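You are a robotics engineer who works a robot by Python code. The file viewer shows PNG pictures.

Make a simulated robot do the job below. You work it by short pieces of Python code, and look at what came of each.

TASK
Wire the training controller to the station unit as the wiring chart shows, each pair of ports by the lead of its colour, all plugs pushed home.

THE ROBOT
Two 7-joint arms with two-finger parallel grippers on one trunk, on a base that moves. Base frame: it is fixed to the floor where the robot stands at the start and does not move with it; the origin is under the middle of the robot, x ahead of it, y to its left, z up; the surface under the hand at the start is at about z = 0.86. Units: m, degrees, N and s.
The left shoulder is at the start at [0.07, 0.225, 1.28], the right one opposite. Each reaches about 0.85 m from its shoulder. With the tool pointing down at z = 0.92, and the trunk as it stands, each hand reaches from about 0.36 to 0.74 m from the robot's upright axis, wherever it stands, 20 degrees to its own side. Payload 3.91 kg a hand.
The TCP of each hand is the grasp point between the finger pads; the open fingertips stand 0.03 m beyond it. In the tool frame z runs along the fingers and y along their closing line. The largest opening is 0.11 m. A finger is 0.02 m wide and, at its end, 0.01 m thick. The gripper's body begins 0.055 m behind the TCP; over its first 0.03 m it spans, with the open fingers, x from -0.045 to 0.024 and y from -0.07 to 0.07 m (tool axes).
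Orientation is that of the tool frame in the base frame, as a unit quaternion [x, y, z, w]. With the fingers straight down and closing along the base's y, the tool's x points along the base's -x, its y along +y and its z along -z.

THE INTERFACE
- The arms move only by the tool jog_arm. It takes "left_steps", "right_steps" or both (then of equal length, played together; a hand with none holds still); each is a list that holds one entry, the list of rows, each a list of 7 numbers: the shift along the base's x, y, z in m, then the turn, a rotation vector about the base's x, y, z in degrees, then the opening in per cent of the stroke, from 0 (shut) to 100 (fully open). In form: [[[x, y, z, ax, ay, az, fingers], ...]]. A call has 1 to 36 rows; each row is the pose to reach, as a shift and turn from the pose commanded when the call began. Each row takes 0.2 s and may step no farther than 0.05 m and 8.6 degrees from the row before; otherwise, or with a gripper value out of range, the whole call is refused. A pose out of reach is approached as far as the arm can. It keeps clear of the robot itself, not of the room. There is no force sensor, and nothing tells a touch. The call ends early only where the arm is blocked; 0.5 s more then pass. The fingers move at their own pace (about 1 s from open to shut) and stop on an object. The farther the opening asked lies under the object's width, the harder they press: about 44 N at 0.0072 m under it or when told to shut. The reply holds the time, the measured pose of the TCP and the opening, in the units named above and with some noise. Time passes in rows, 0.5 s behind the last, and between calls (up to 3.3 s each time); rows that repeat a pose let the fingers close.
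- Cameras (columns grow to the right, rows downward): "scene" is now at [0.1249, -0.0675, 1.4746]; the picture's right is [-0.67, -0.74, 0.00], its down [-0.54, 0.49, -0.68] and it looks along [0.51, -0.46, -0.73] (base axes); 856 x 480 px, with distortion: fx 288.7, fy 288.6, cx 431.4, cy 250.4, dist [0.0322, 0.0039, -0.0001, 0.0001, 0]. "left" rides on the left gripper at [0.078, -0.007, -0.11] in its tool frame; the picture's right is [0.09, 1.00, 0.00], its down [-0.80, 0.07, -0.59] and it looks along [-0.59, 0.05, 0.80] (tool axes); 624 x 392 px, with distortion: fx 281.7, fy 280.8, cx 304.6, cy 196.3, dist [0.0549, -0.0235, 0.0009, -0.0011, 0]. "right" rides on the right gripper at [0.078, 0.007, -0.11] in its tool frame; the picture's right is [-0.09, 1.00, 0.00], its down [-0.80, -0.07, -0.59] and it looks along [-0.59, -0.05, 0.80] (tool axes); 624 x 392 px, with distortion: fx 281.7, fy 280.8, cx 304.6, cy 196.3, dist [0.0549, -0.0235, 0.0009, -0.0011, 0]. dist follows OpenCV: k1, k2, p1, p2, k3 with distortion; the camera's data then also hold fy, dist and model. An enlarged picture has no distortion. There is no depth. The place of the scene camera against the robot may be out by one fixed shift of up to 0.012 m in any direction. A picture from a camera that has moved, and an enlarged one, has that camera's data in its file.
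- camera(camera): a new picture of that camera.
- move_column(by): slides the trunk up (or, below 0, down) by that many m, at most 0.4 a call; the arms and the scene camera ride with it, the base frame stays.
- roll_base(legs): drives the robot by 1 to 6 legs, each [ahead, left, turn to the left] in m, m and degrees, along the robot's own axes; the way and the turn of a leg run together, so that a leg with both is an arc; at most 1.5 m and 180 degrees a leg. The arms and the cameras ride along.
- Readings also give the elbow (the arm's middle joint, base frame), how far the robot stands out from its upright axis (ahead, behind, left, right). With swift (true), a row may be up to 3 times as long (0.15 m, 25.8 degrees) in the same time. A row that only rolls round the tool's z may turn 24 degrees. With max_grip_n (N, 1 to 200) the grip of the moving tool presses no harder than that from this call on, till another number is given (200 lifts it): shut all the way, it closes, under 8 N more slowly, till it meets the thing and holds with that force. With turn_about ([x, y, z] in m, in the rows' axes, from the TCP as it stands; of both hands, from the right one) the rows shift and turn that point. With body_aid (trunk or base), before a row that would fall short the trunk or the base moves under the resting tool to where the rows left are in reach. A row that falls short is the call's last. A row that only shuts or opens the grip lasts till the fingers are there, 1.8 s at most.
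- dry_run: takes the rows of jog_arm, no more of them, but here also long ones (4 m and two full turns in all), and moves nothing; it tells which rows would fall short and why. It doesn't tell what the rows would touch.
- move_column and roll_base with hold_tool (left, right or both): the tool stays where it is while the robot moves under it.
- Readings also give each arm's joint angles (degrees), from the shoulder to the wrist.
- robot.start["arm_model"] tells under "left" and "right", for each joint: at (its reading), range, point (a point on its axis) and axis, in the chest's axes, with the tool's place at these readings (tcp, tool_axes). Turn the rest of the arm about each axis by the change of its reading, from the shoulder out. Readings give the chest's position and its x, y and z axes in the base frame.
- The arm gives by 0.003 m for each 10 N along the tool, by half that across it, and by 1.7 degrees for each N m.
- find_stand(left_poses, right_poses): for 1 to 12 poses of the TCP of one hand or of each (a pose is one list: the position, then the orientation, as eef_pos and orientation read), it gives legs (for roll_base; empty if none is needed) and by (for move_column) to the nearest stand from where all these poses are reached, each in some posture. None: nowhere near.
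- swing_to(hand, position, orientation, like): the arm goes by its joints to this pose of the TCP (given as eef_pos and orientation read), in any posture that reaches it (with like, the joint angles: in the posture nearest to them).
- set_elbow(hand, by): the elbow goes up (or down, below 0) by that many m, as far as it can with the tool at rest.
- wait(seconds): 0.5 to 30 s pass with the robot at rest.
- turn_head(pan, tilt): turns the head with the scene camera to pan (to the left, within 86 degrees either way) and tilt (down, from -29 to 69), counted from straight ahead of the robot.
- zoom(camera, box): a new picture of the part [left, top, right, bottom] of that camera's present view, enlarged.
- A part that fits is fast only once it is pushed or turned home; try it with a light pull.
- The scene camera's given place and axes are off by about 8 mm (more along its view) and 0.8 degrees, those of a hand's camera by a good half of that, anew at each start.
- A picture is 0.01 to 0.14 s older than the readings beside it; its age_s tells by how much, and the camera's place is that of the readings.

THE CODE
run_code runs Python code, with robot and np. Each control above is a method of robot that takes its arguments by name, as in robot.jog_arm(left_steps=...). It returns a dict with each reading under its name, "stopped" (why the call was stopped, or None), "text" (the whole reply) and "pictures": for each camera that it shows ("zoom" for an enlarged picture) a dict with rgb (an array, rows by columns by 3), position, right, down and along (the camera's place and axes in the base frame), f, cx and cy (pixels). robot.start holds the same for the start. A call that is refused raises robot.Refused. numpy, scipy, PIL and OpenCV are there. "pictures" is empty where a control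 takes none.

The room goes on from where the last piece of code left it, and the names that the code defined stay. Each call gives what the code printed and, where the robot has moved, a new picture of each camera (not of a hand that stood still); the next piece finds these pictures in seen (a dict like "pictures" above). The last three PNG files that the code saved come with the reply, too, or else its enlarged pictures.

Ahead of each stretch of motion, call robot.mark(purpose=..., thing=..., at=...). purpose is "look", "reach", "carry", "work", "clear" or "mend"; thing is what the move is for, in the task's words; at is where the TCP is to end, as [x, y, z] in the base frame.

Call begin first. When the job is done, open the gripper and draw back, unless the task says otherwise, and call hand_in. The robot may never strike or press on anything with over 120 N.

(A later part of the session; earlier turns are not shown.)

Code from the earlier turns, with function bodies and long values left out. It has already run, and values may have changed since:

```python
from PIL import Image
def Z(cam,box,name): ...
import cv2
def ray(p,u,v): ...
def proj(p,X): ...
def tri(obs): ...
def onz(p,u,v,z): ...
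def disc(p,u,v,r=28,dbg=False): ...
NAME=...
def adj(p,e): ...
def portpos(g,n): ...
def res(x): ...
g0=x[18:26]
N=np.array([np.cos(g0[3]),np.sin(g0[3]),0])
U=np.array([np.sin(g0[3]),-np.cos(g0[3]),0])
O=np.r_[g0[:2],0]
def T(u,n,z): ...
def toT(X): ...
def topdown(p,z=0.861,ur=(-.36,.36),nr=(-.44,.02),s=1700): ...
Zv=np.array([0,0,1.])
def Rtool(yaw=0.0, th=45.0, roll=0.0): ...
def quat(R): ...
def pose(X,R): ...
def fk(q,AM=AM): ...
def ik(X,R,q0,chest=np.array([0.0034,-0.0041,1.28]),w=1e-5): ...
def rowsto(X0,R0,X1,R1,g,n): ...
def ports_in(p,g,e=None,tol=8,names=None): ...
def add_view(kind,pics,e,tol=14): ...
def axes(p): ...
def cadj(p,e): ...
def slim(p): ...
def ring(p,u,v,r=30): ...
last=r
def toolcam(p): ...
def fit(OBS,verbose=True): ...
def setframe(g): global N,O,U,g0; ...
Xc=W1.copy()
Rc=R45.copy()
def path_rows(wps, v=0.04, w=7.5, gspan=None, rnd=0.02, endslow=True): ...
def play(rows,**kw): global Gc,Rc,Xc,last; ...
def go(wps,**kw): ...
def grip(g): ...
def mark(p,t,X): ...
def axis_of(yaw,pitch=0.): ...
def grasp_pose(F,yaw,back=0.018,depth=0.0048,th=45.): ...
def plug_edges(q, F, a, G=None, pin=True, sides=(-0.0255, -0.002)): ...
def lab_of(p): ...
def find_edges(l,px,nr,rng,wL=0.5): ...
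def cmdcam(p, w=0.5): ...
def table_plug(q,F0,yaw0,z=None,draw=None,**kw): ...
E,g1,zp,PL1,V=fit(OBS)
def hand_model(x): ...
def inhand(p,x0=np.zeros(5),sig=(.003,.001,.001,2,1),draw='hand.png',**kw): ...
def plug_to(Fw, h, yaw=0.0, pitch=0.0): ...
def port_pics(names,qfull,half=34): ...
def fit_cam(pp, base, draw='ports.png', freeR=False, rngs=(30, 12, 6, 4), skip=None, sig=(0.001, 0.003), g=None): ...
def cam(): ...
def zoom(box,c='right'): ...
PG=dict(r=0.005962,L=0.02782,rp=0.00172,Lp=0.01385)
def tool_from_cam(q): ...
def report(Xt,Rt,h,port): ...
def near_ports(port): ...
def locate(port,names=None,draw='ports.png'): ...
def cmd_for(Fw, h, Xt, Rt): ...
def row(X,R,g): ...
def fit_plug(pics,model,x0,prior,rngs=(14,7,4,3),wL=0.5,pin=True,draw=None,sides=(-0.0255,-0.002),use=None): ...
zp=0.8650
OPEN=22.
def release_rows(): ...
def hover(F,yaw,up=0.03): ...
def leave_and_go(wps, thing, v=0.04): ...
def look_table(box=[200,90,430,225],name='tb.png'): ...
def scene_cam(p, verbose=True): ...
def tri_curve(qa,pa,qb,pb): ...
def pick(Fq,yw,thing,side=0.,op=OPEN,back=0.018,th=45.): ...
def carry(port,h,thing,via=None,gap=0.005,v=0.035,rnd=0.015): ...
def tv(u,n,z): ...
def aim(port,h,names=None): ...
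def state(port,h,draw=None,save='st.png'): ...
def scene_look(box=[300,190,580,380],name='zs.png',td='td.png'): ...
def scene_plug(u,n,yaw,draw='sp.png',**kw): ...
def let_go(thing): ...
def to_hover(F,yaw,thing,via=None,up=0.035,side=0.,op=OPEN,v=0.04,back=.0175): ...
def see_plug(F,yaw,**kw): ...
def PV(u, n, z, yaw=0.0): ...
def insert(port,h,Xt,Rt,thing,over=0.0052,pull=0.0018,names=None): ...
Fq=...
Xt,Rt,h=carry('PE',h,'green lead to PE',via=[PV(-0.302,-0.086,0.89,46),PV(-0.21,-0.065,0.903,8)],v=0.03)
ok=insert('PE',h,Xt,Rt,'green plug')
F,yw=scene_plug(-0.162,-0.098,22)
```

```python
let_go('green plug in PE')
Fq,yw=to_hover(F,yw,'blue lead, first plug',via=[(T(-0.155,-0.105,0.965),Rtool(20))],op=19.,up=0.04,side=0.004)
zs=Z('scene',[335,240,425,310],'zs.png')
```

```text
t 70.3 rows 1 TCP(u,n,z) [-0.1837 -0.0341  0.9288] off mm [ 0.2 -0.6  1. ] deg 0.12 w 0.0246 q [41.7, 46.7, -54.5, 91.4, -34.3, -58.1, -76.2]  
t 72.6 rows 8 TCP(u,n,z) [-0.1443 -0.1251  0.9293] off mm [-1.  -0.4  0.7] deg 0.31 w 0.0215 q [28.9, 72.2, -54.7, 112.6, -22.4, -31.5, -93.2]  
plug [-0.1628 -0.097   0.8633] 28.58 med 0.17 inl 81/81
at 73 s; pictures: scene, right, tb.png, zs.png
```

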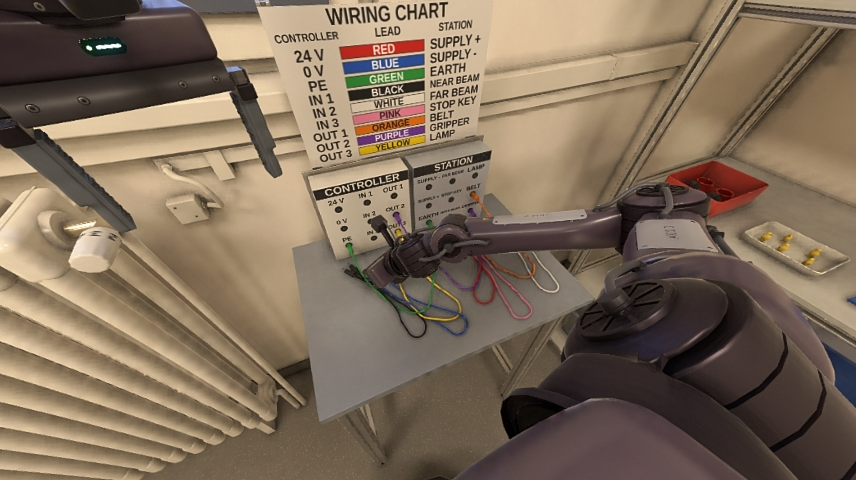

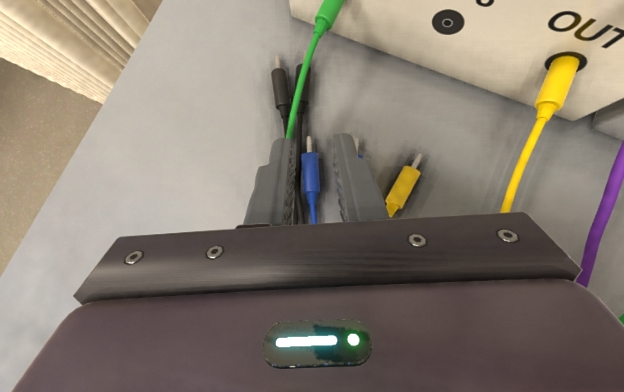

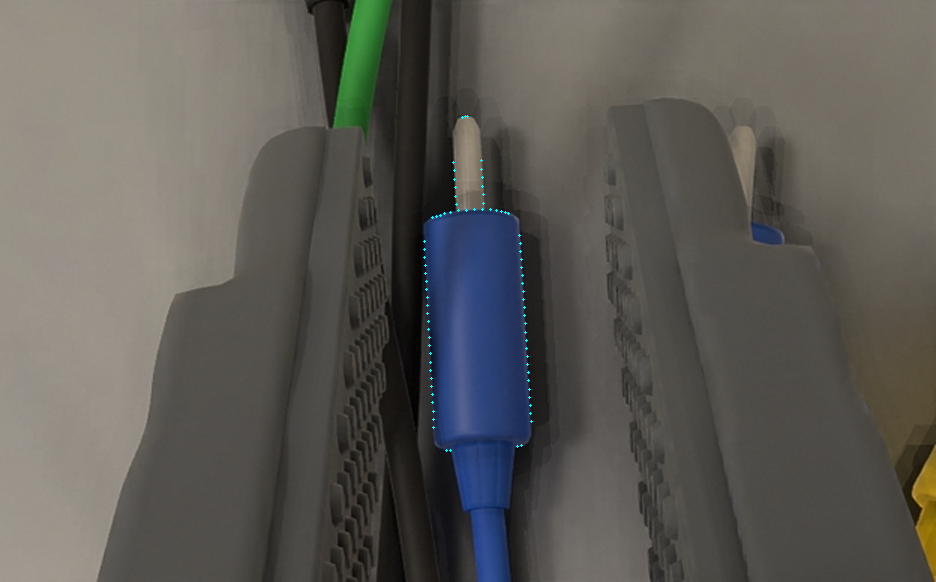

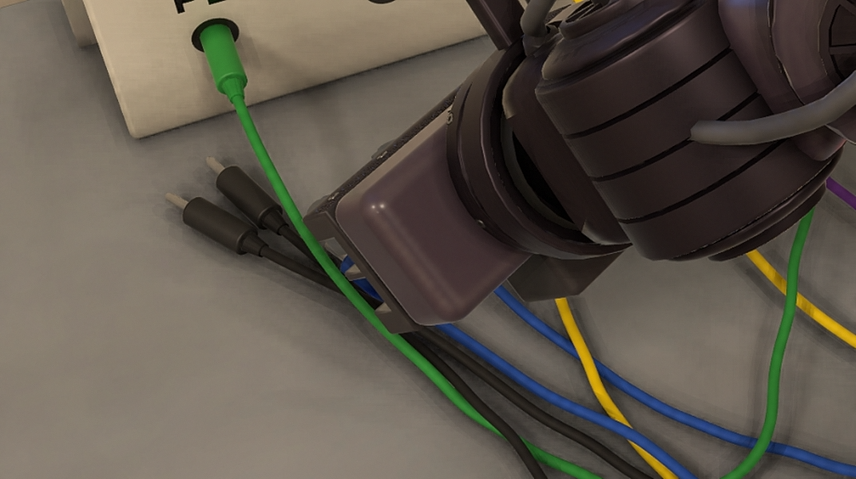

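```python
Fq[2]=.8644
Xg,Rg=grasp_pose(Fq,yw,back=.0175);ut=Rg[:,1];op=17.
mark('reach','blue lead, first plug',Xg+ut*.009)
def P_(s,z): return (Xg+ut*s+Zv*z,Rg,op)
rows=path_rows([P_(.015,.037),P_(.015,.0145),P_(.002,.0135),P_(.002,.0036)],v=0.012,rnd=0.002)
rows+=[row(*P_(s,z)) for s,z in((.002,.0036),(.0065,.0036),(.011,.003),(.011,.0),(.0095,0))]
play(rows)
zs=Z('right',[230,80,400,196],'zs.png')
```

```text
t 75.1 rows 12 TCP(u,n,z) [-0.1391 -0.122   0.8921] off mm [-0.1 -1.1  4.1] deg 0.55 w 0.0186 q [26.1, 69.0, -57.1, 107.0, -15.3, -29.4, -98.5]
at 75 s; pictures: scene, right, zs.png
```

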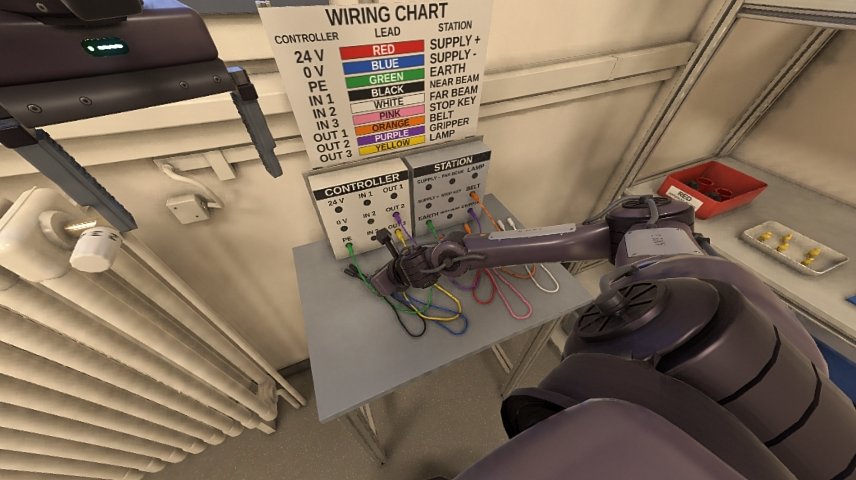

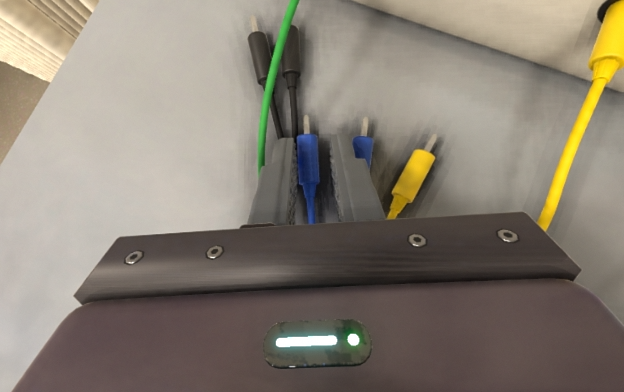

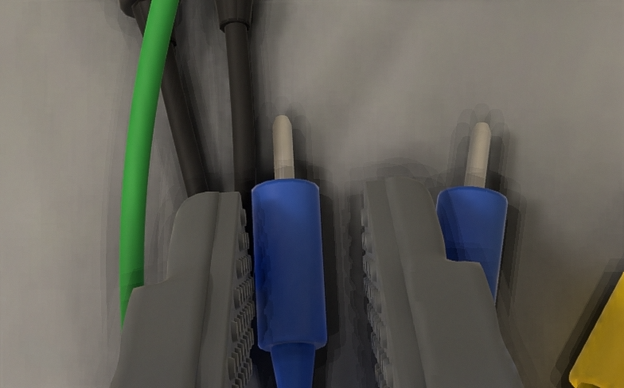

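```python
mark('mend','black cables beside the blue plug',Xg+ut*.0025+Zv*.009)
rows=[row(Xg+ut*s+Zv*z,Rg,g) for s,z,g in((.0095,.002,20),(.0075,.002,24),(.005,.002,28),(.0025,.002,30),(.0025,.002,30),(.0025,.002,30),(.0025,.009,30))]
play(rows)
zs=Z('right',[230,80,400,196],'zs.png')
```

```text
t 77.0 rows 7 TCP(u,n,z) [-0.1462 -0.1253  0.8973] off mm [-1.1 -1.1  0.3] deg 0.25 w 0.0335 q [26.7, 68.7, -56.8, 108.6, -17.0, -31.8, -97.7]
at 77 s; pictures: scene, right, zs.png
```

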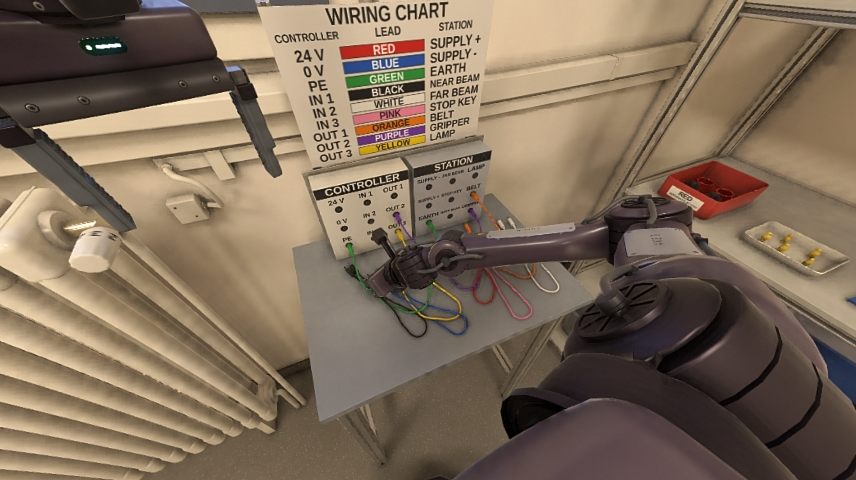

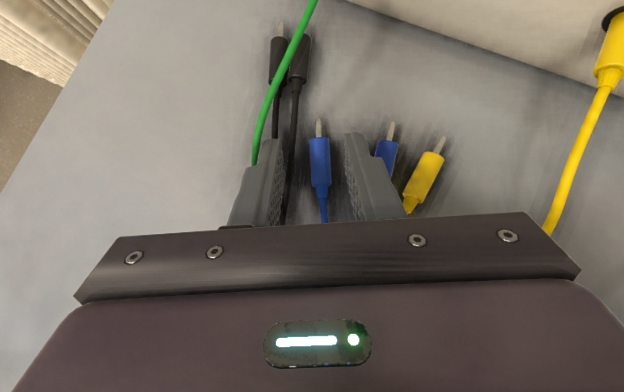

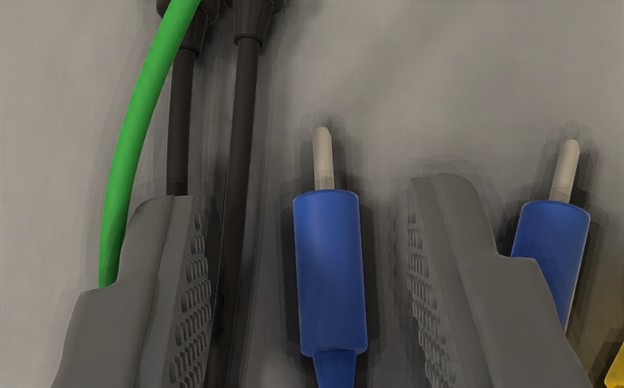

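```python
Fq,yw=see_plug(Fq+ut*.005,yw)
Fq[2]=.8644
Xg,Rg=grasp_pose(Fq,yw,back=.0175);ut=Rg[:,1]
mark('reach','blue lead, first plug',Xg)
play([row(Xg+ut*s+Zv*z,Rg,g) for s,z,g in((.001,.009,15),(.002,.009,15),(.002,.009,15),(.002,.005,15),(.002,.0015,15),(.0015,0,15),(.001,0,15))])
zs=Z('right',[230,80,400,196],'zs.png')
dz=last['right_eef_pos'][2]-Xc[2]
if dz<.0018:
    play([row(Xg,Rg,0)])
    h=inhand(zoom([230,80,400,196]),sig=(.003,.001,.0006,1.5,1.5),rngs=(25,14,7,4,3))
```

```text
plug [-0.1576 -0.094   0.8646] 27.82 med 0.13 inl 81/81
t 78.5 rows 7 TCP(u,n,z) [-0.1418 -0.123   0.8903] off mm [-0.2 -0.8  2.3] deg 0.22 w 0.0161 q [26.1, 68.4, -57.2, 107.3, -15.4, -31.2, -98.4]
at 79 s; pictures: scene, right, tb.png, zs.png
```

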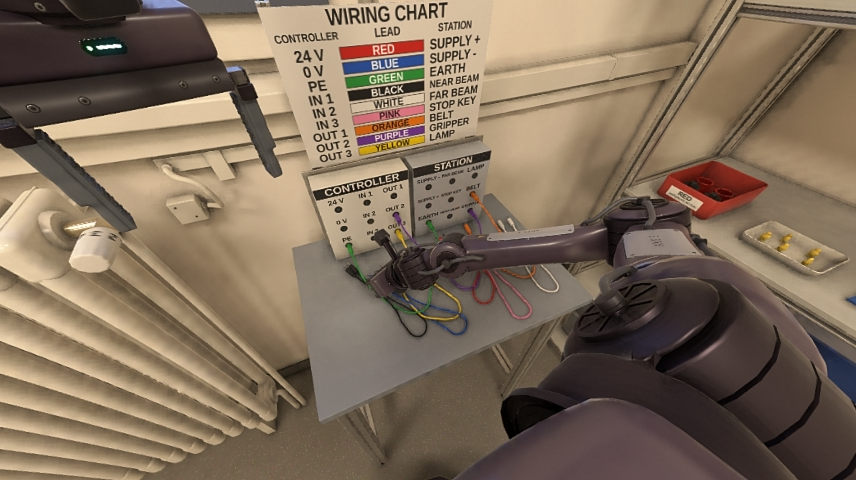

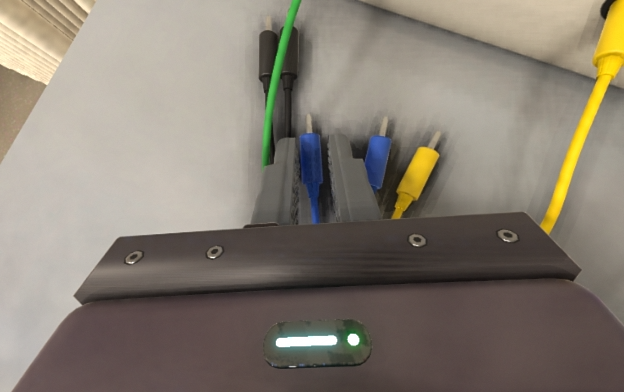

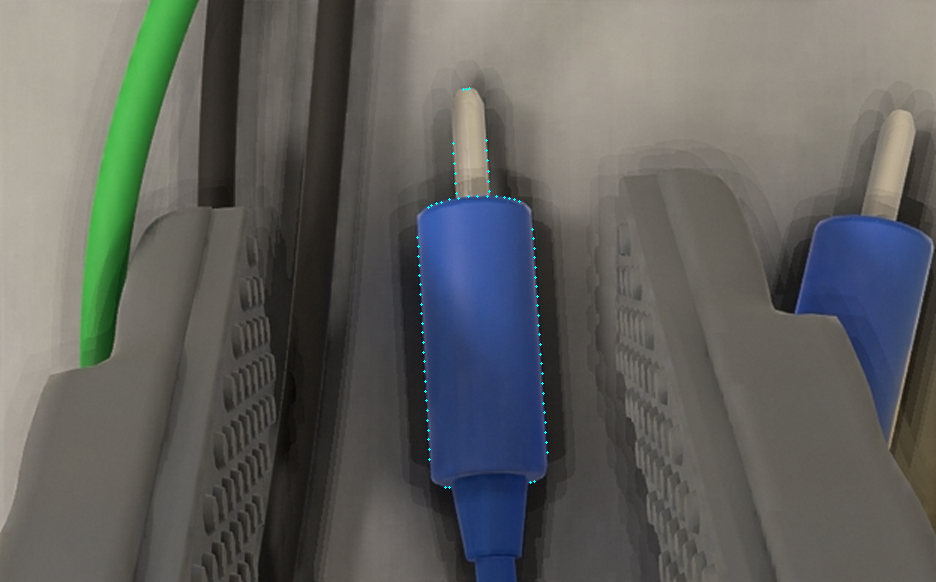

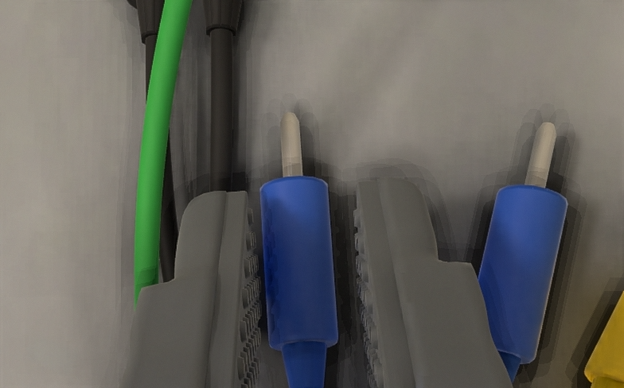

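```python
def between(x0=np.zeros(5),draw='hand.png',sig=(.004,.004,.004,3,4),rngs=(25,14,7,4,3)):
    p=zoom([230,80,400,196]);q=cadj(dict(toolcam(p),rgb=p['rgb']),E['r']);x0=np.array(x0,float)
    xx,info=fit_plug([q],hand_model,x0,lambda x:(x-x0)/np.array(sig),draw=draw,rngs=rngs)
    print('between: fwd %.2f right %.2f up %.2f mm pitch %.2f yaw %.2f'%(*(xx[:3]*1000),*xx[3:]),'med %.2f inl %d/%d'%(info['med'],info['inl'],info['n']));return xx
hb=between([0,-.0015,-.002,0,0])
zs=Z('scene',[335,250,415,315],'zs.png')
zs2=Z('left',[150,60,300,170],'zs2.png')
```

```text
between: fwd -0.32 right -1.60 up -2.39 mm pitch 0.05 yaw -0.23 med 0.07 inl 81/81
at 79 s; pictures: hand.png, zs.png, zs2.png
```

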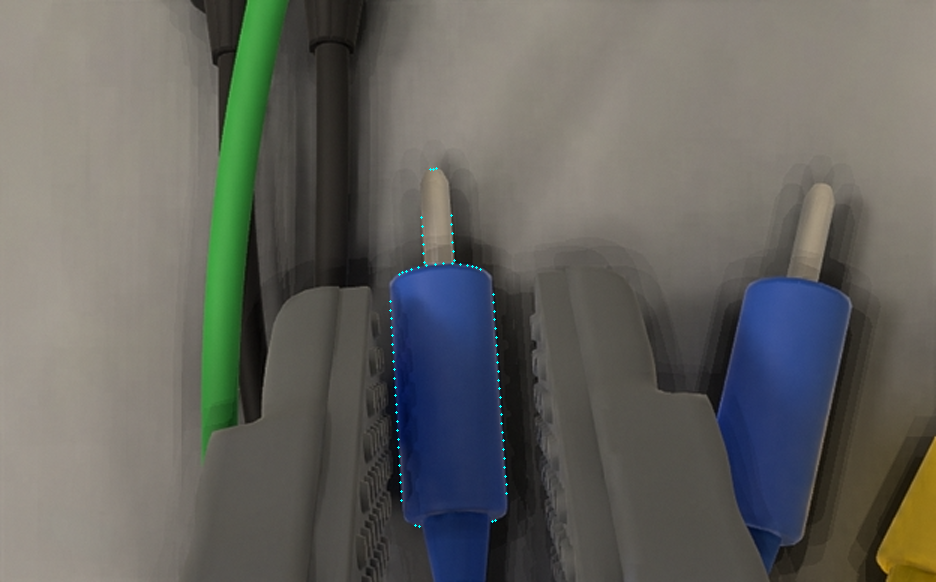

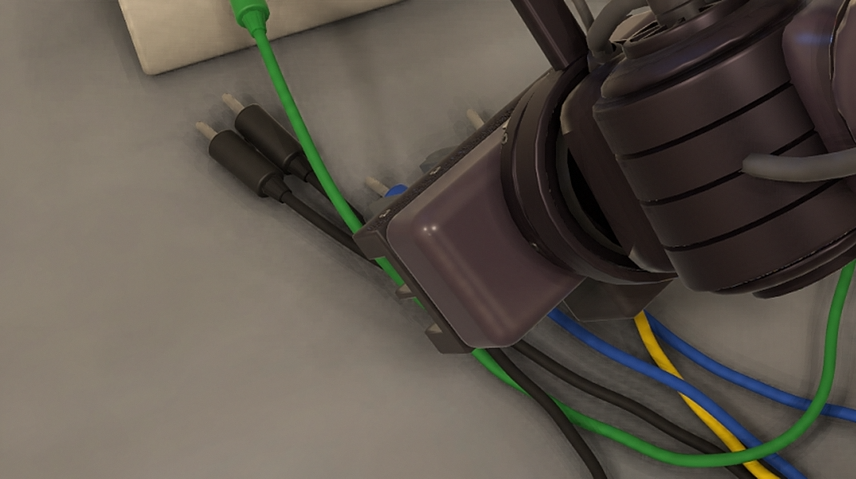

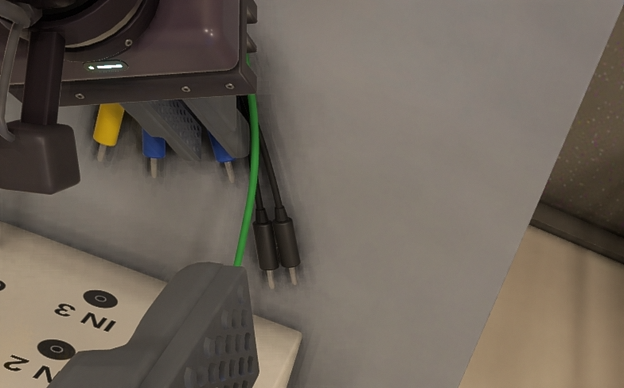

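```python
mark('mend','blue plug, away from the black cable',Xg+ut*.009)
play([row(Xg+ut*s+Zv*z,Rg,15) for s,z in((.001,.005),(.0025,.005),(.006,.0048),(.0095,.0045),(.0095,.002),(.009,0),(.008,-.0003))])
hb=between([0,-.0015,-.001,0,0])
```

```text
t 80.2 rows 7 TCP(u,n,z) [-0.1357 -0.1183  0.8898] off mm [-0.3  0.6  2.1] deg 0.2 w 0.0162 q [26.1, 69.0, -56.9, 106.7, -15.5, -30.0, -98.3]  
between: fwd -1.16 right -1.10 up -2.36 mm pitch 0.06 yaw -2.96 med 0.04 inl 81/81
at 80 s; pictures: scene, right, hand.png
```

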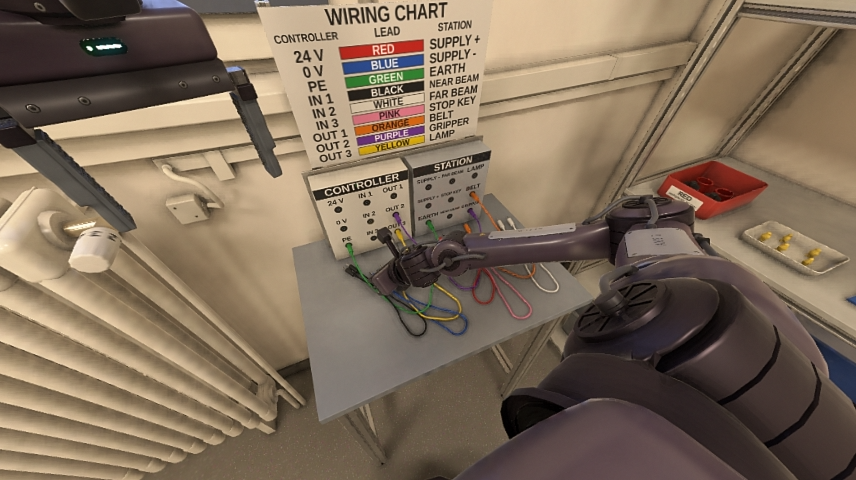

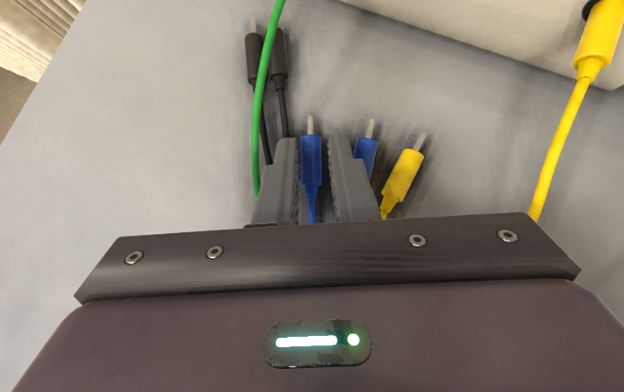

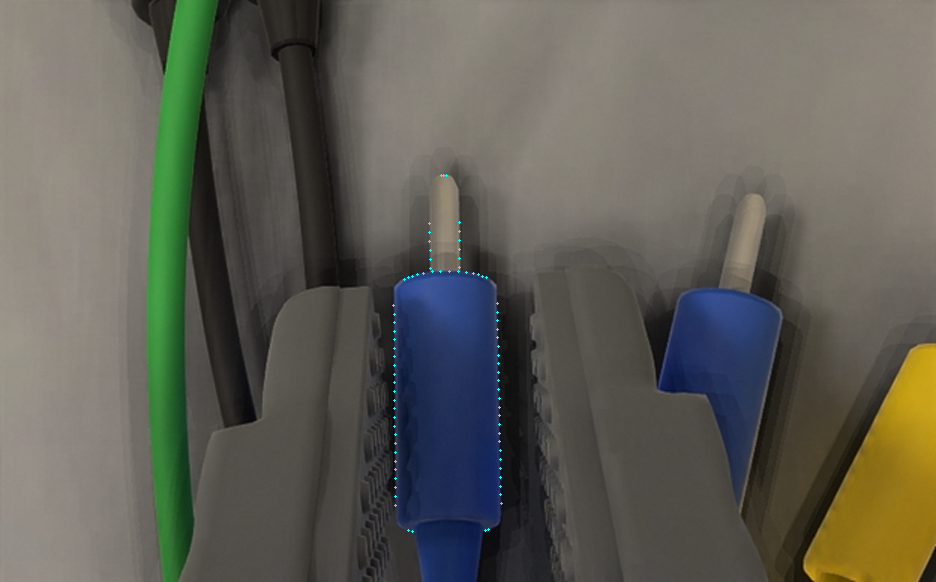

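```python
Xg=Xc+Zv*.0003-ut*.0012-axis_of(yw)*.0008
mark('mend','black cable beside the blue plug',Xg)
seq=[(.001,.001,18),(-.001,.001,22),(-.003,.001,26),(-.005,.001,26),(-.005,.001,26),(-.005,.001,26),(-.005,.01,26),(-.005,.019,26),(-.002,.02,15),(.0015,.02,15),(.0015,.02,15),(.0015,.018,15),(.0015,.011,15),(.0015,.004,15),(.001,0,15)]
play([row(Xg+ut*s+Zv*z,Rg,g) for s,z,g in seq])
hb=between([0,-.001,-.001,0,-2])
```

```text
t 83.7 rows 15 TCP(u,n,z) [-0.1359 -0.1193  0.8886] off mm [-0.7  0.4  0.6] deg 0.44 w 0.0163 q [25.8, 68.7, -56.9, 106.7, -15.3, -30.6, -98.4]  
between: fwd -0.73 right 0.42 up 0.08 mm pitch 0.36 yaw -3.03 med 0.05 inl 81/81
at 84 s; pictures: scene, hand.png
```

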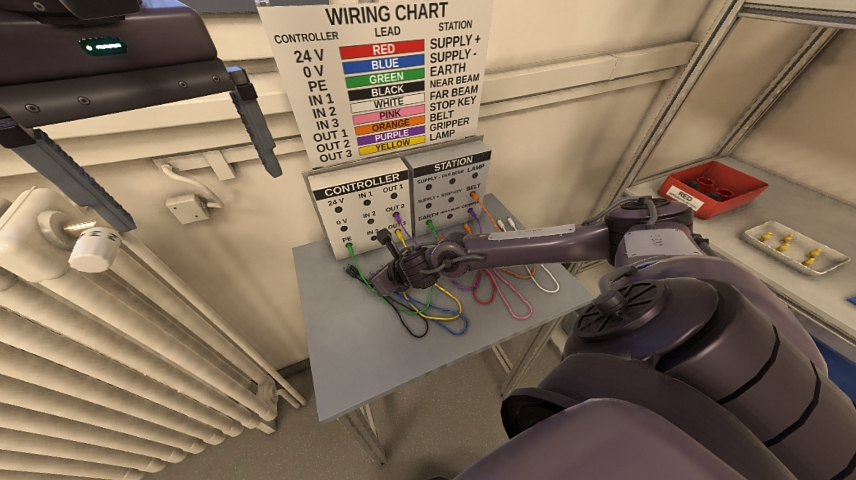

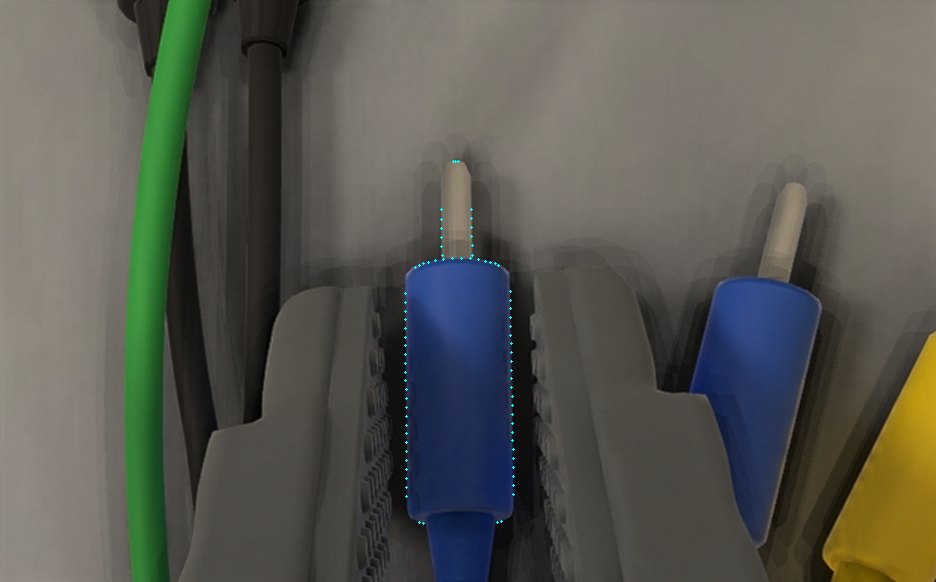

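```python
mark('reach','blue lead, first plug',Xc)
play([row(Xc-axis_of(yw)*.0007,Rc,0)])
h=inhand(zoom([230,80,400,196]),sig=(.003,.001,.0006,1.5,1.5),rngs=(25,14,7,4,3))
assert 0.009<last['right_grip_width']<0.012 and abs(h[2])<.002 and abs(h[3])<3
Xt,Rt,h=carry('0V',h,'blue lead to 0 V',via=[PV(-0.152,-0.088,0.915,25),PV(-0.172,-0.068,0.958,6)],v=0.03)
qs=scene_look(box=[290,190,590,410],td=None)
```

```text
t 84.4 rows 1 TCP(u,n,z) [-0.1359 -0.1199  0.8886] off mm [-1.1  0.5  0.6] deg 0.32 w 0.0105 q [25.8, 68.9, -56.9, 106.8, -15.4, -30.1, -98.6]  
in hand: fwd -0.45 right 0.05 up -0.00 mm pitch -0.07 yaw -0.76 med 0.05 inl 81/81 sd [0.0976 0.0161 0.2431 0.4018 0.2683]
t 87.0 rows 11 TCP(u,n,z) [-0.1832 -0.0518  0.9866] off mm [-0.1 -0.5  0.2] deg 0.24 w 0.0105 q [43.0, 48.4, -47.4, 99.3, -52.3, -61.3, -64.8]  
ports: 0V 48 0.13; 24V 48 0.29; IN2 48 0.08; IN1 27 0.26; PE 0 -1.00; IN3 48 0.06; dx [-0.1917 -0.0867 -0.5563] [-0.0704  0.0409 -0.0259] R 9.0742921902979
in hand: fwd -0.47 right 0.04 up -0.13 mm pitch 0.18 yaw -0.73 med 0.34 inl 79/81 sd [0.054  0.0204 0.1111 0.3897 0.3568]
tip-port (u,n,z) [ 0.23 -5.41 -0.22] face-port [  0.26 -19.26  -0.26] yaw 0.11 pitch 0.15
true-cmd [ 0.2695 -0.347  -0.0806] [-0.0761  0.1268  0.0828]
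at 87 s; pictures: scene, right, ports.png, hand.png, zs.png
```

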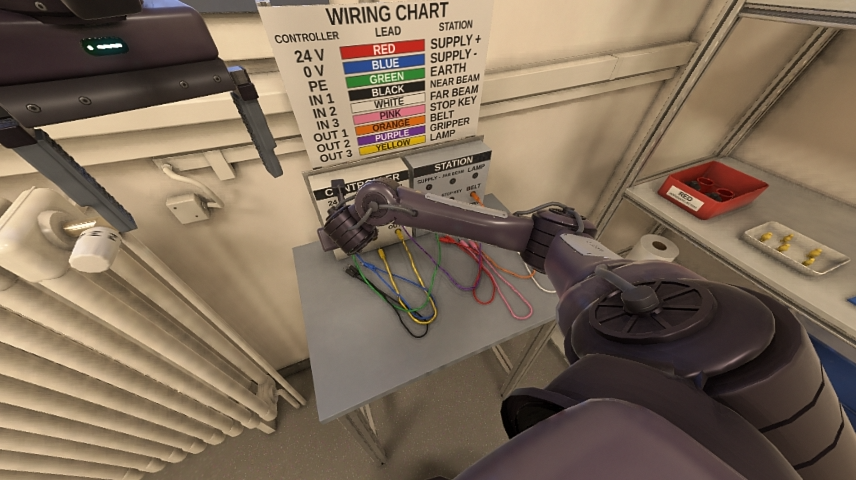

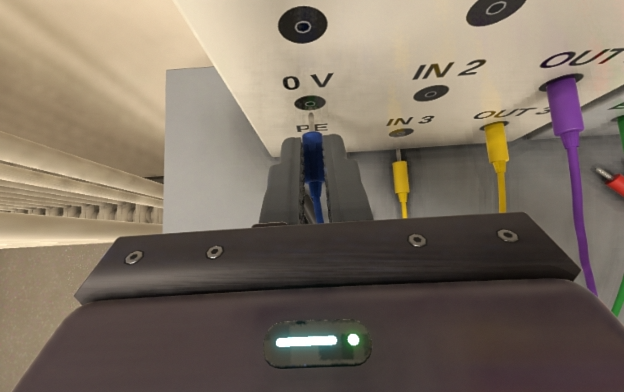

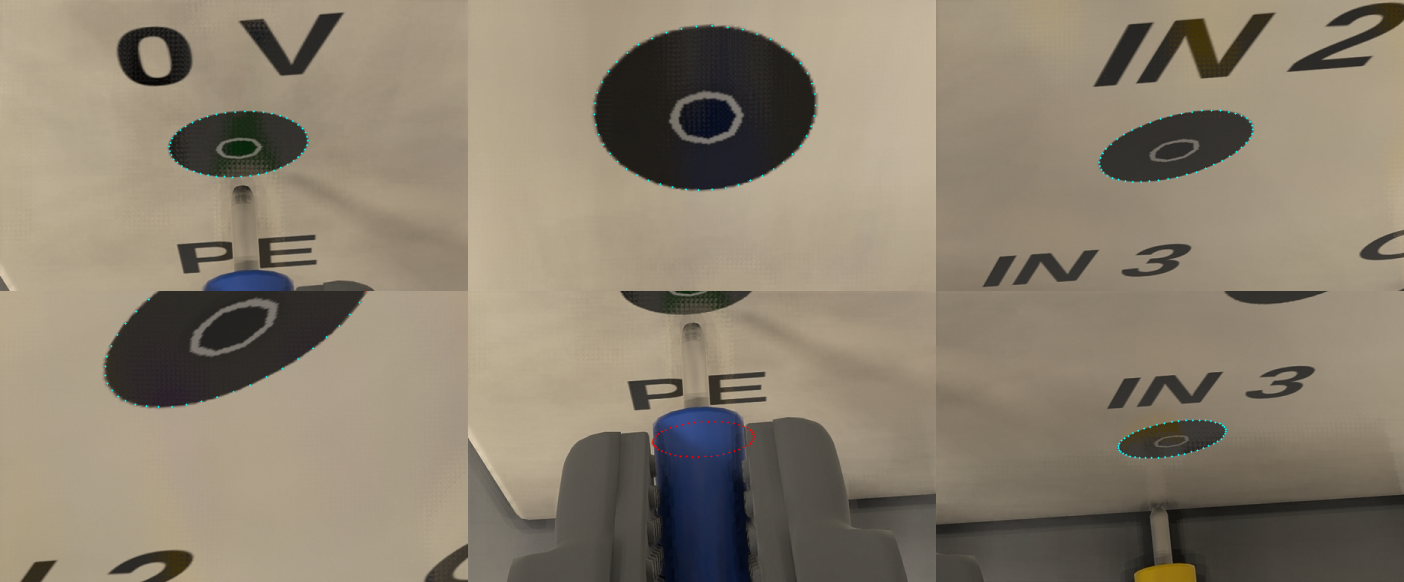

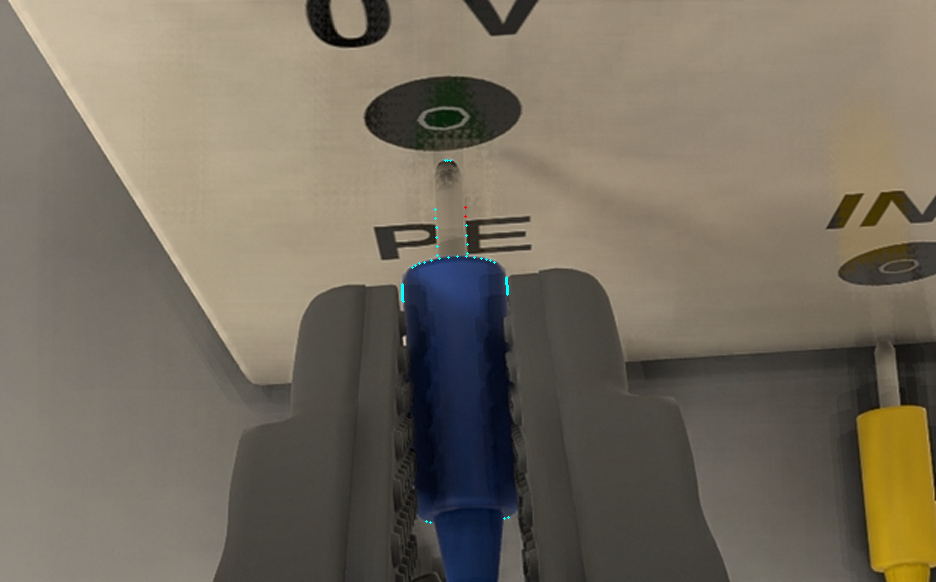

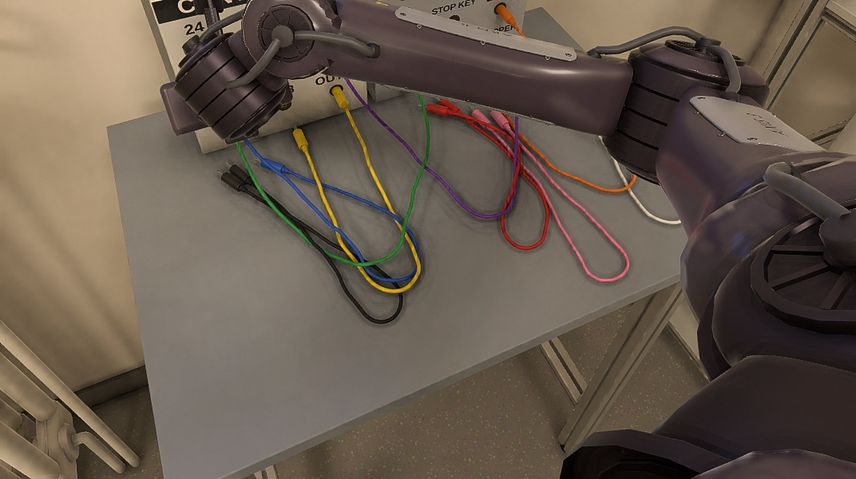

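```python
ok=insert('0V',h,Xt,Rt,'blue plug');print(ok)
zs=Z('scene',[335,235,455,335],'zs.png')
zs2=Z('left',[110,20,300,170],'zs2.png')
```

```text
t 88.9 rows 8 TCP(u,n,z) [-0.1833 -0.0325  0.9875] off mm [ 0.  -5.6  2. ] deg 0.27 w 0.0105 q [45.4, 47.0, -48.3, 94.4, -50.4, -58.7, -68.2]  
ports: 0V 27 0.08; 24V 48 0.24; IN2 48 0.06; IN1 45 0.22; PE 0 -1.00; IN3 48 0.04; dx [-0.0796  2.3789 -1.1354] [-0.147  -0.0428 -0.1657] R 9.075959721423057
in hand: fwd -0.57 right 0.08 up -0.21 mm pitch 0.26 yaw -0.88 med 0.25 inl 66/81 sd [0.0523 0.0262 0.0962 0.2936 0.505 ]
tip-port (u,n,z) [ 0.15 13.65  0.55] face-port [ 0.17 -0.2   0.57] yaw 0.11 pitch -0.11
true-cmd [ 0.5867 -5.5696  1.8789]
PUSH gap 0.20 mm, deflection 5.22 mm
t 89.8 rows 2 TCP(u,n,z) [-0.1835 -0.0326  0.9873] off mm [-0.1  1.2  0.3] deg 0.26 w 0.0105 q [44.9, 47.6, -48.2, 95.7, -50.2, -59.3, -67.5]  
ports: 0V 27 0.20; 24V 48 0.24; IN2 48 0.05; IN1 45 0.25; PE 0 -1.00; IN3 48 0.03; dx [ 0.0261 -0.9662  0.1687] [-0.048  -0.0865 -0.0898] R 9.074534668995224
in hand: fwd -0.57 right 0.04 up -0.20 mm pitch 0.26 yaw -0.83 med 0.22 inl 66/81 sd [0.0525 0.0253 0.0961 0.2938 0.5027]
tip-port (u,n,z) [ 0.13 13.63  0.62] face-port [ 0.12 -0.22  0.56] yaw -0.04 pitch 0.24
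true-cmd [0.5097 1.2629 0.1546]
PULL gap 0.22 mm, deflection 1.61 mm
True
at 90 s; pictures: scene, right, st1.png, zs.png, zs2.png
```

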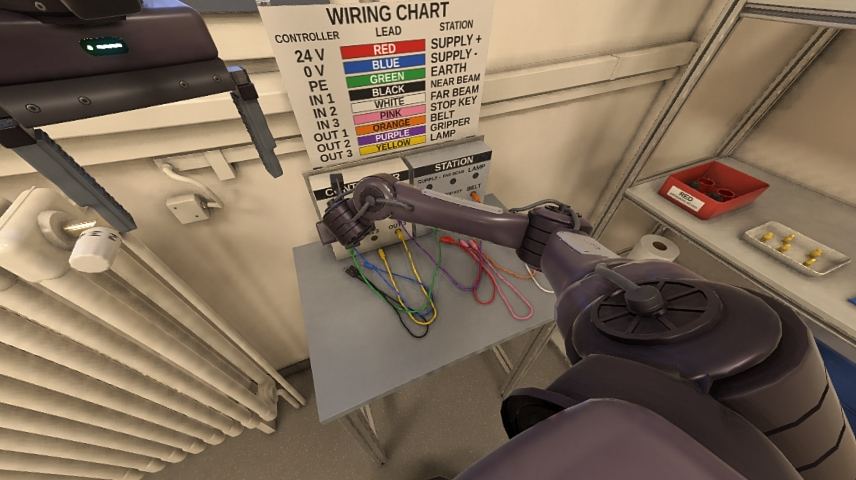

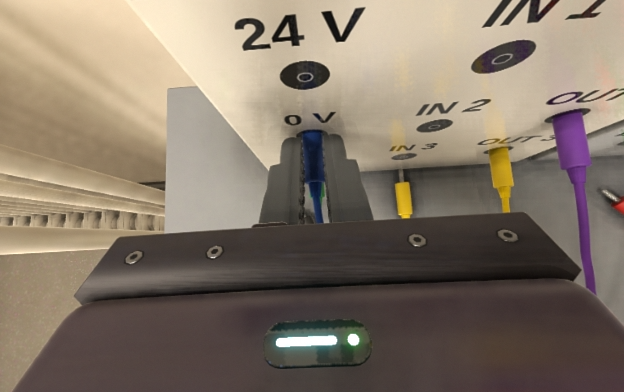

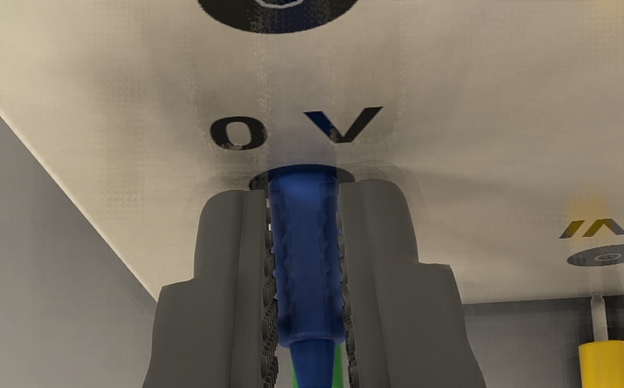

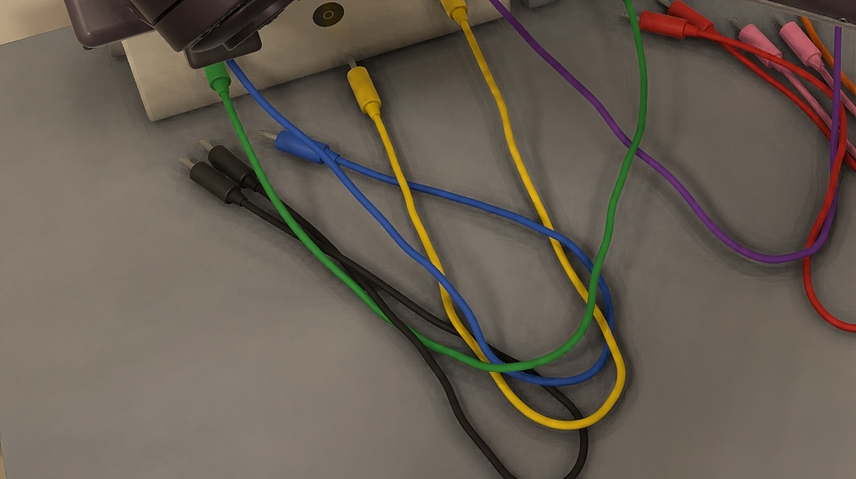

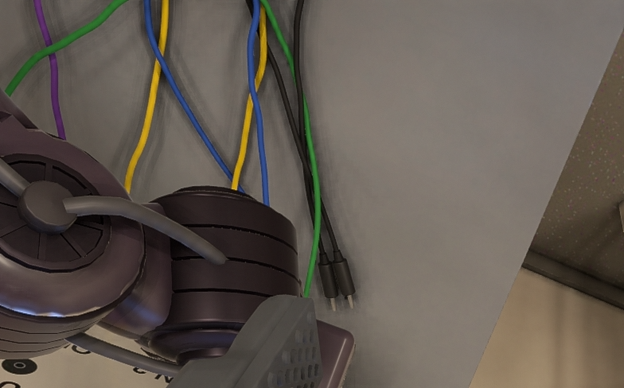

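```python
DONE=['OUT3','OUT2','GRIPPER','BELT','EARTH','PE','0V']
BOXES={'body':([-.045,-.07,-.125],[.024,.07,-.055]),'cam':([.05,-.018,-.145],[.105,.032,-.088]),'fingers':([-.011,-.026,-.055],[.011,.026,.031])}
def clearance(X,R,skip=()):
    out=[]
    pts={n:np.array([portpos(g0,n)-N*s for s in np.linspace(0,.037,6)]) for n in DONE if n not in skip}
    for b,(lo_,hi_) in BOXES.items():
        cs=np.array([[a,b_,c] for a in(lo_[0],hi_[0]) for b_ in(lo_[1],hi_[1]) for c in(lo_[2],hi_[2])])@R.T+X
        best=min(((np.linalg.norm(np.maximum(np.maximum(lo_-(P_-X)@R,(P_-X)@R-hi_),0),axis=1).min()-.006,n) for n,P_ in pts.items()))
        out.append('%s: panel %.0f, table %.0f, %s %.0f'%(b,-((cs-O)@N).max()*1000,(cs[:,2].min()-.8586)*1000,best[1],best[0]*1000))
    print(' | '.join(out))
Fr=T(0.062,-0.047,zp+.003)
for yaw in(20,30,45): 
    Xg,Rg=grasp_pose(Fr,yaw);clearance(Xg,Rg);clearance(Xg+Zv*.035,Rg);clearance(Xg+Zv*.07,Rg)
let_go('blue plug in 0 V')
Xg,Rg=grasp_pose(Fr,25)
mark('reach','red lead, first plug',Xg)
go([(Xc-N*.028+Zv*.026,Rc,OPEN),(T(-0.06,-0.10,1.02),Rtool(8),OPEN),(T(0.06,-0.10,1.0),Rtool(22),OPEN),(Xg+Zv*.055-N*.012,Rg,30)],v=0.045,rnd=0.012)
zs=Z('right',[230,70,410,200],'zs.png')
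zs2=Z('scene',[415,215,505,275],'zs2.png')
```

```text
body: panel 75, table 40, BELT 49 | cam: panel 56, table 131, BELT 88 | fingers: panel 41, table 3, EARTH 24
body: panel 75, table 75, BELT 50 | cam: panel 56, table 166, BELT 103 | fingers: panel 41, table 38, EARTH 14
body: panel 75, table 110, BELT 66 | cam: panel 56, table 201, BELT 126 | fingers: panel 41, table 73, EARTH 38
body: panel 59, table 40, BELT 36 | cam: panel 49, table 131, BELT 77 | fingers: panel 37, table 3, EARTH 26
body: panel 59, table 75, BELT 37 | cam: panel 49, table 166, BELT 94 | fingers: panel 37, table 38, EARTH 16
body: panel 59, table 110, BELT 51 | cam: panel 49, table 201, BELT 118 | fingers: panel 37, table 73, EARTH 39
body: panel 36, table 40, BELT 17 | cam: panel 39, table 131, BELT 63 | fingers: panel 31, table 3, EARTH 27
body: panel 36, table 75, BELT 17 | cam: panel 39, table 166, BELT 82 | fingers: panel 31, table 38, EARTH 17
body: panel 36, table 110, BELT 26 | cam: panel 39, table 201, BELT 110 | fingers: panel 31, table 73, EARTH 40
t 90.5 rows 1 TCP(u,n,z) [-0.1843 -0.034   0.9871] off mm [-0.9 -1.1  0.1] deg 0.2 w 0.0243 q [44.9, 47.5, -48.3, 95.6, -50.2, -59.3, -67.5]  
t 93.5 rows 11 TCP(u,n,z) [ 0.0751 -0.0889  0.9443] off mm [-0.9 -0.1 -2.3] deg 0.3 w 0.0353 q [14.7, 97.0, -51.4, 100.5, -7.9, -0.4, -89.1]
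at 93 s; pictures: scene, right, zs.png, zs2.png
```

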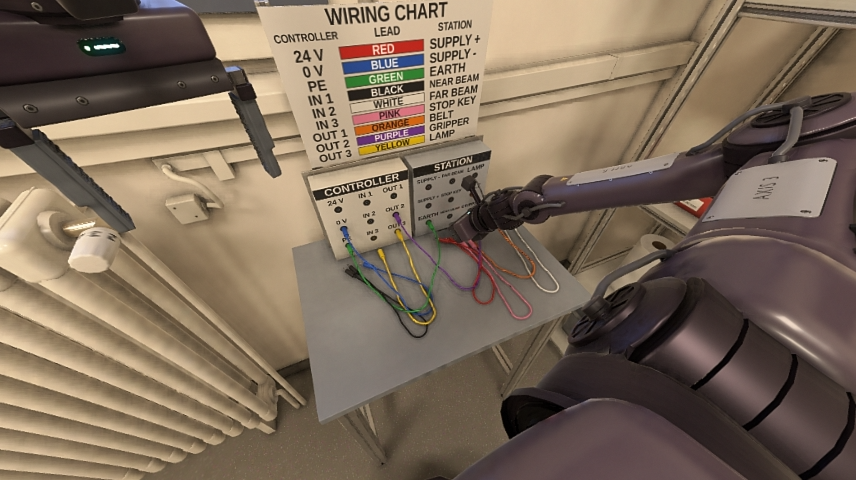

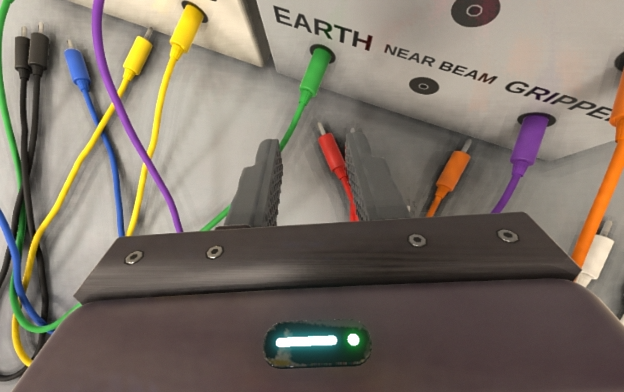

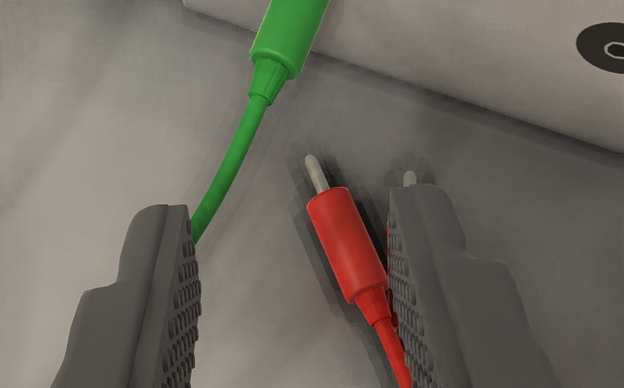

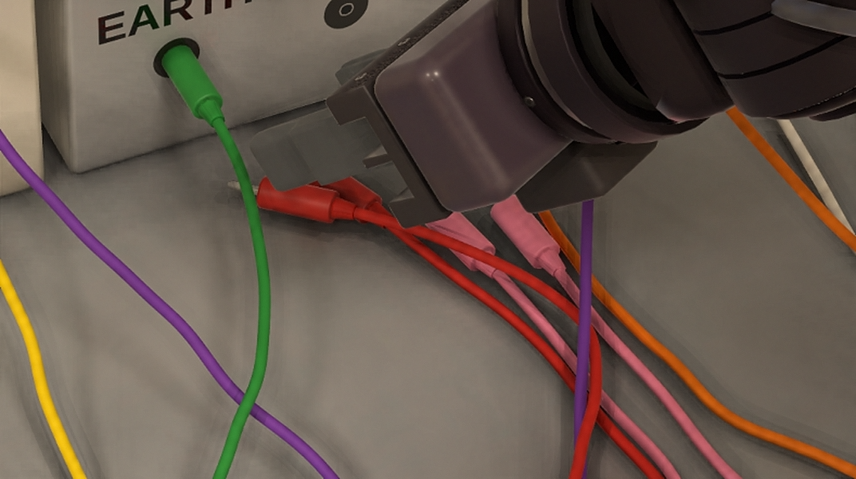

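```python
def hand_q(p,names=None):
    qf=cmdcam(cam());pp=port_pics(names or [n for n in NAME if n not in DONE],qf)
    if pp:
        xc,M=fit_cam(pp,cmdcam,draw=None,sig=(.0007,.002));return cadj(cmdcam(p),xc[:6])
    return cmdcam(p)
def scene_q(p):
    qb=scene_cam(zoom([300,150,560,330],'scene'),False);q=dict(p)
    for k in('position','right','down','along'): q[k]=qb[k]
    return q
def free_plug(qs_,F0,yaw,pitch,rest=True,draw='tb.png',rngs=(14,8,5,3),**kw):
    def mod(x): return x[:3],axis_of(x[3],x[4]),PG
    def prior(x):
        a=axis_of(x[3],x[4]);low=min(x[2]-.006*np.cos(np.radians(x[4])),x[2]-a[2]*.028-.006*np.cos(np.radians(x[4])),x[2]+a[2]*.0135-.001)
        return np.array([(low-.8588)/(.0007 if rest else .02),(x[4]-pitch)/10])
    xx,info=fit_plug(qs_,mod,[*F0,yaw,pitch],prior,rngs=rngs,**kw)
    print('plug',toT(xx[:3]),'yaw %.1f pitch %.1f'%(xx[3],xx[4]),'med %.2f inl %d/%d'%(info['med'],info['inl'],info['n']),info['sd']*[1e3,1e3,1e3,1,1])
    ims=[]
    for q in qs_:
        im=q['rgb'].copy()
        for a_ in proj(q,plug_edges(q,*mod(xx))[0]): cv2.circle(im,(int(round(a_[0])),int(round(a_[1]))),1,(0,255,255),-1)
        ims.append(cv2.copyMakeBorder(im,0,479-im.shape[0],0,0,cv2.BORDER_CONSTANT))
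    Image.fromarray(np.hstack(ims)).save(draw)
    return xx[:3],xx[3],xx[4]
qh=hand_q(zs);qsc=scene_q(zs2)
A,e1=tri([(qh,311,155),(qsc,228,185)]);B,e2=tri([(qh,381,322),(qsc,355,213)]);print(toT(A),e1,toT(B),e2)
a=(A-B)/np.linalg.norm(A-B);yaw=np.degrees(np.arctan2(-a@U,a@N));pit=np.degrees(np.arcsin(a[2]));print(yaw,pit,np.linalg.norm(A-B))
Fr,yr,pr=free_plug([qh,qsc],A-a*.0138,yaw,pit)
print('r2 tip',toT(onz(qh,410,171,zp)))
print('r2 from earlier top-down: face (0.087,-0.036), tail (0.098,-0.066)')
```

```text
ports: NEAR 48 0.13; STOP 32 0.23; LAMP 0 -1.00; dx [0.3165 0.107  0.6183] [-0.1952 -0.031  -0.0175] R 9.07111754185639
[ 0.0554 -0.0285  0.8603] [0.4, 0.4] [ 0.0887 -0.0658  0.8668] [0.3, 0.3]
41.70713425504018 -7.393406395503618 0.050374434849915634
plug [ 0.0641 -0.0394  0.8639] yaw 42.8 pitch -5.8 med 0.17 inl 117/162 [0.0545 0.0371 0.1219 0.1572 0.4079]
r2 tip [ 0.0815 -0.0253  0.865 ]
r2 from earlier top-down: face (0.087,-0.036), tail (0.098,-0.066)
at 93 s; pictures: tb.png
```

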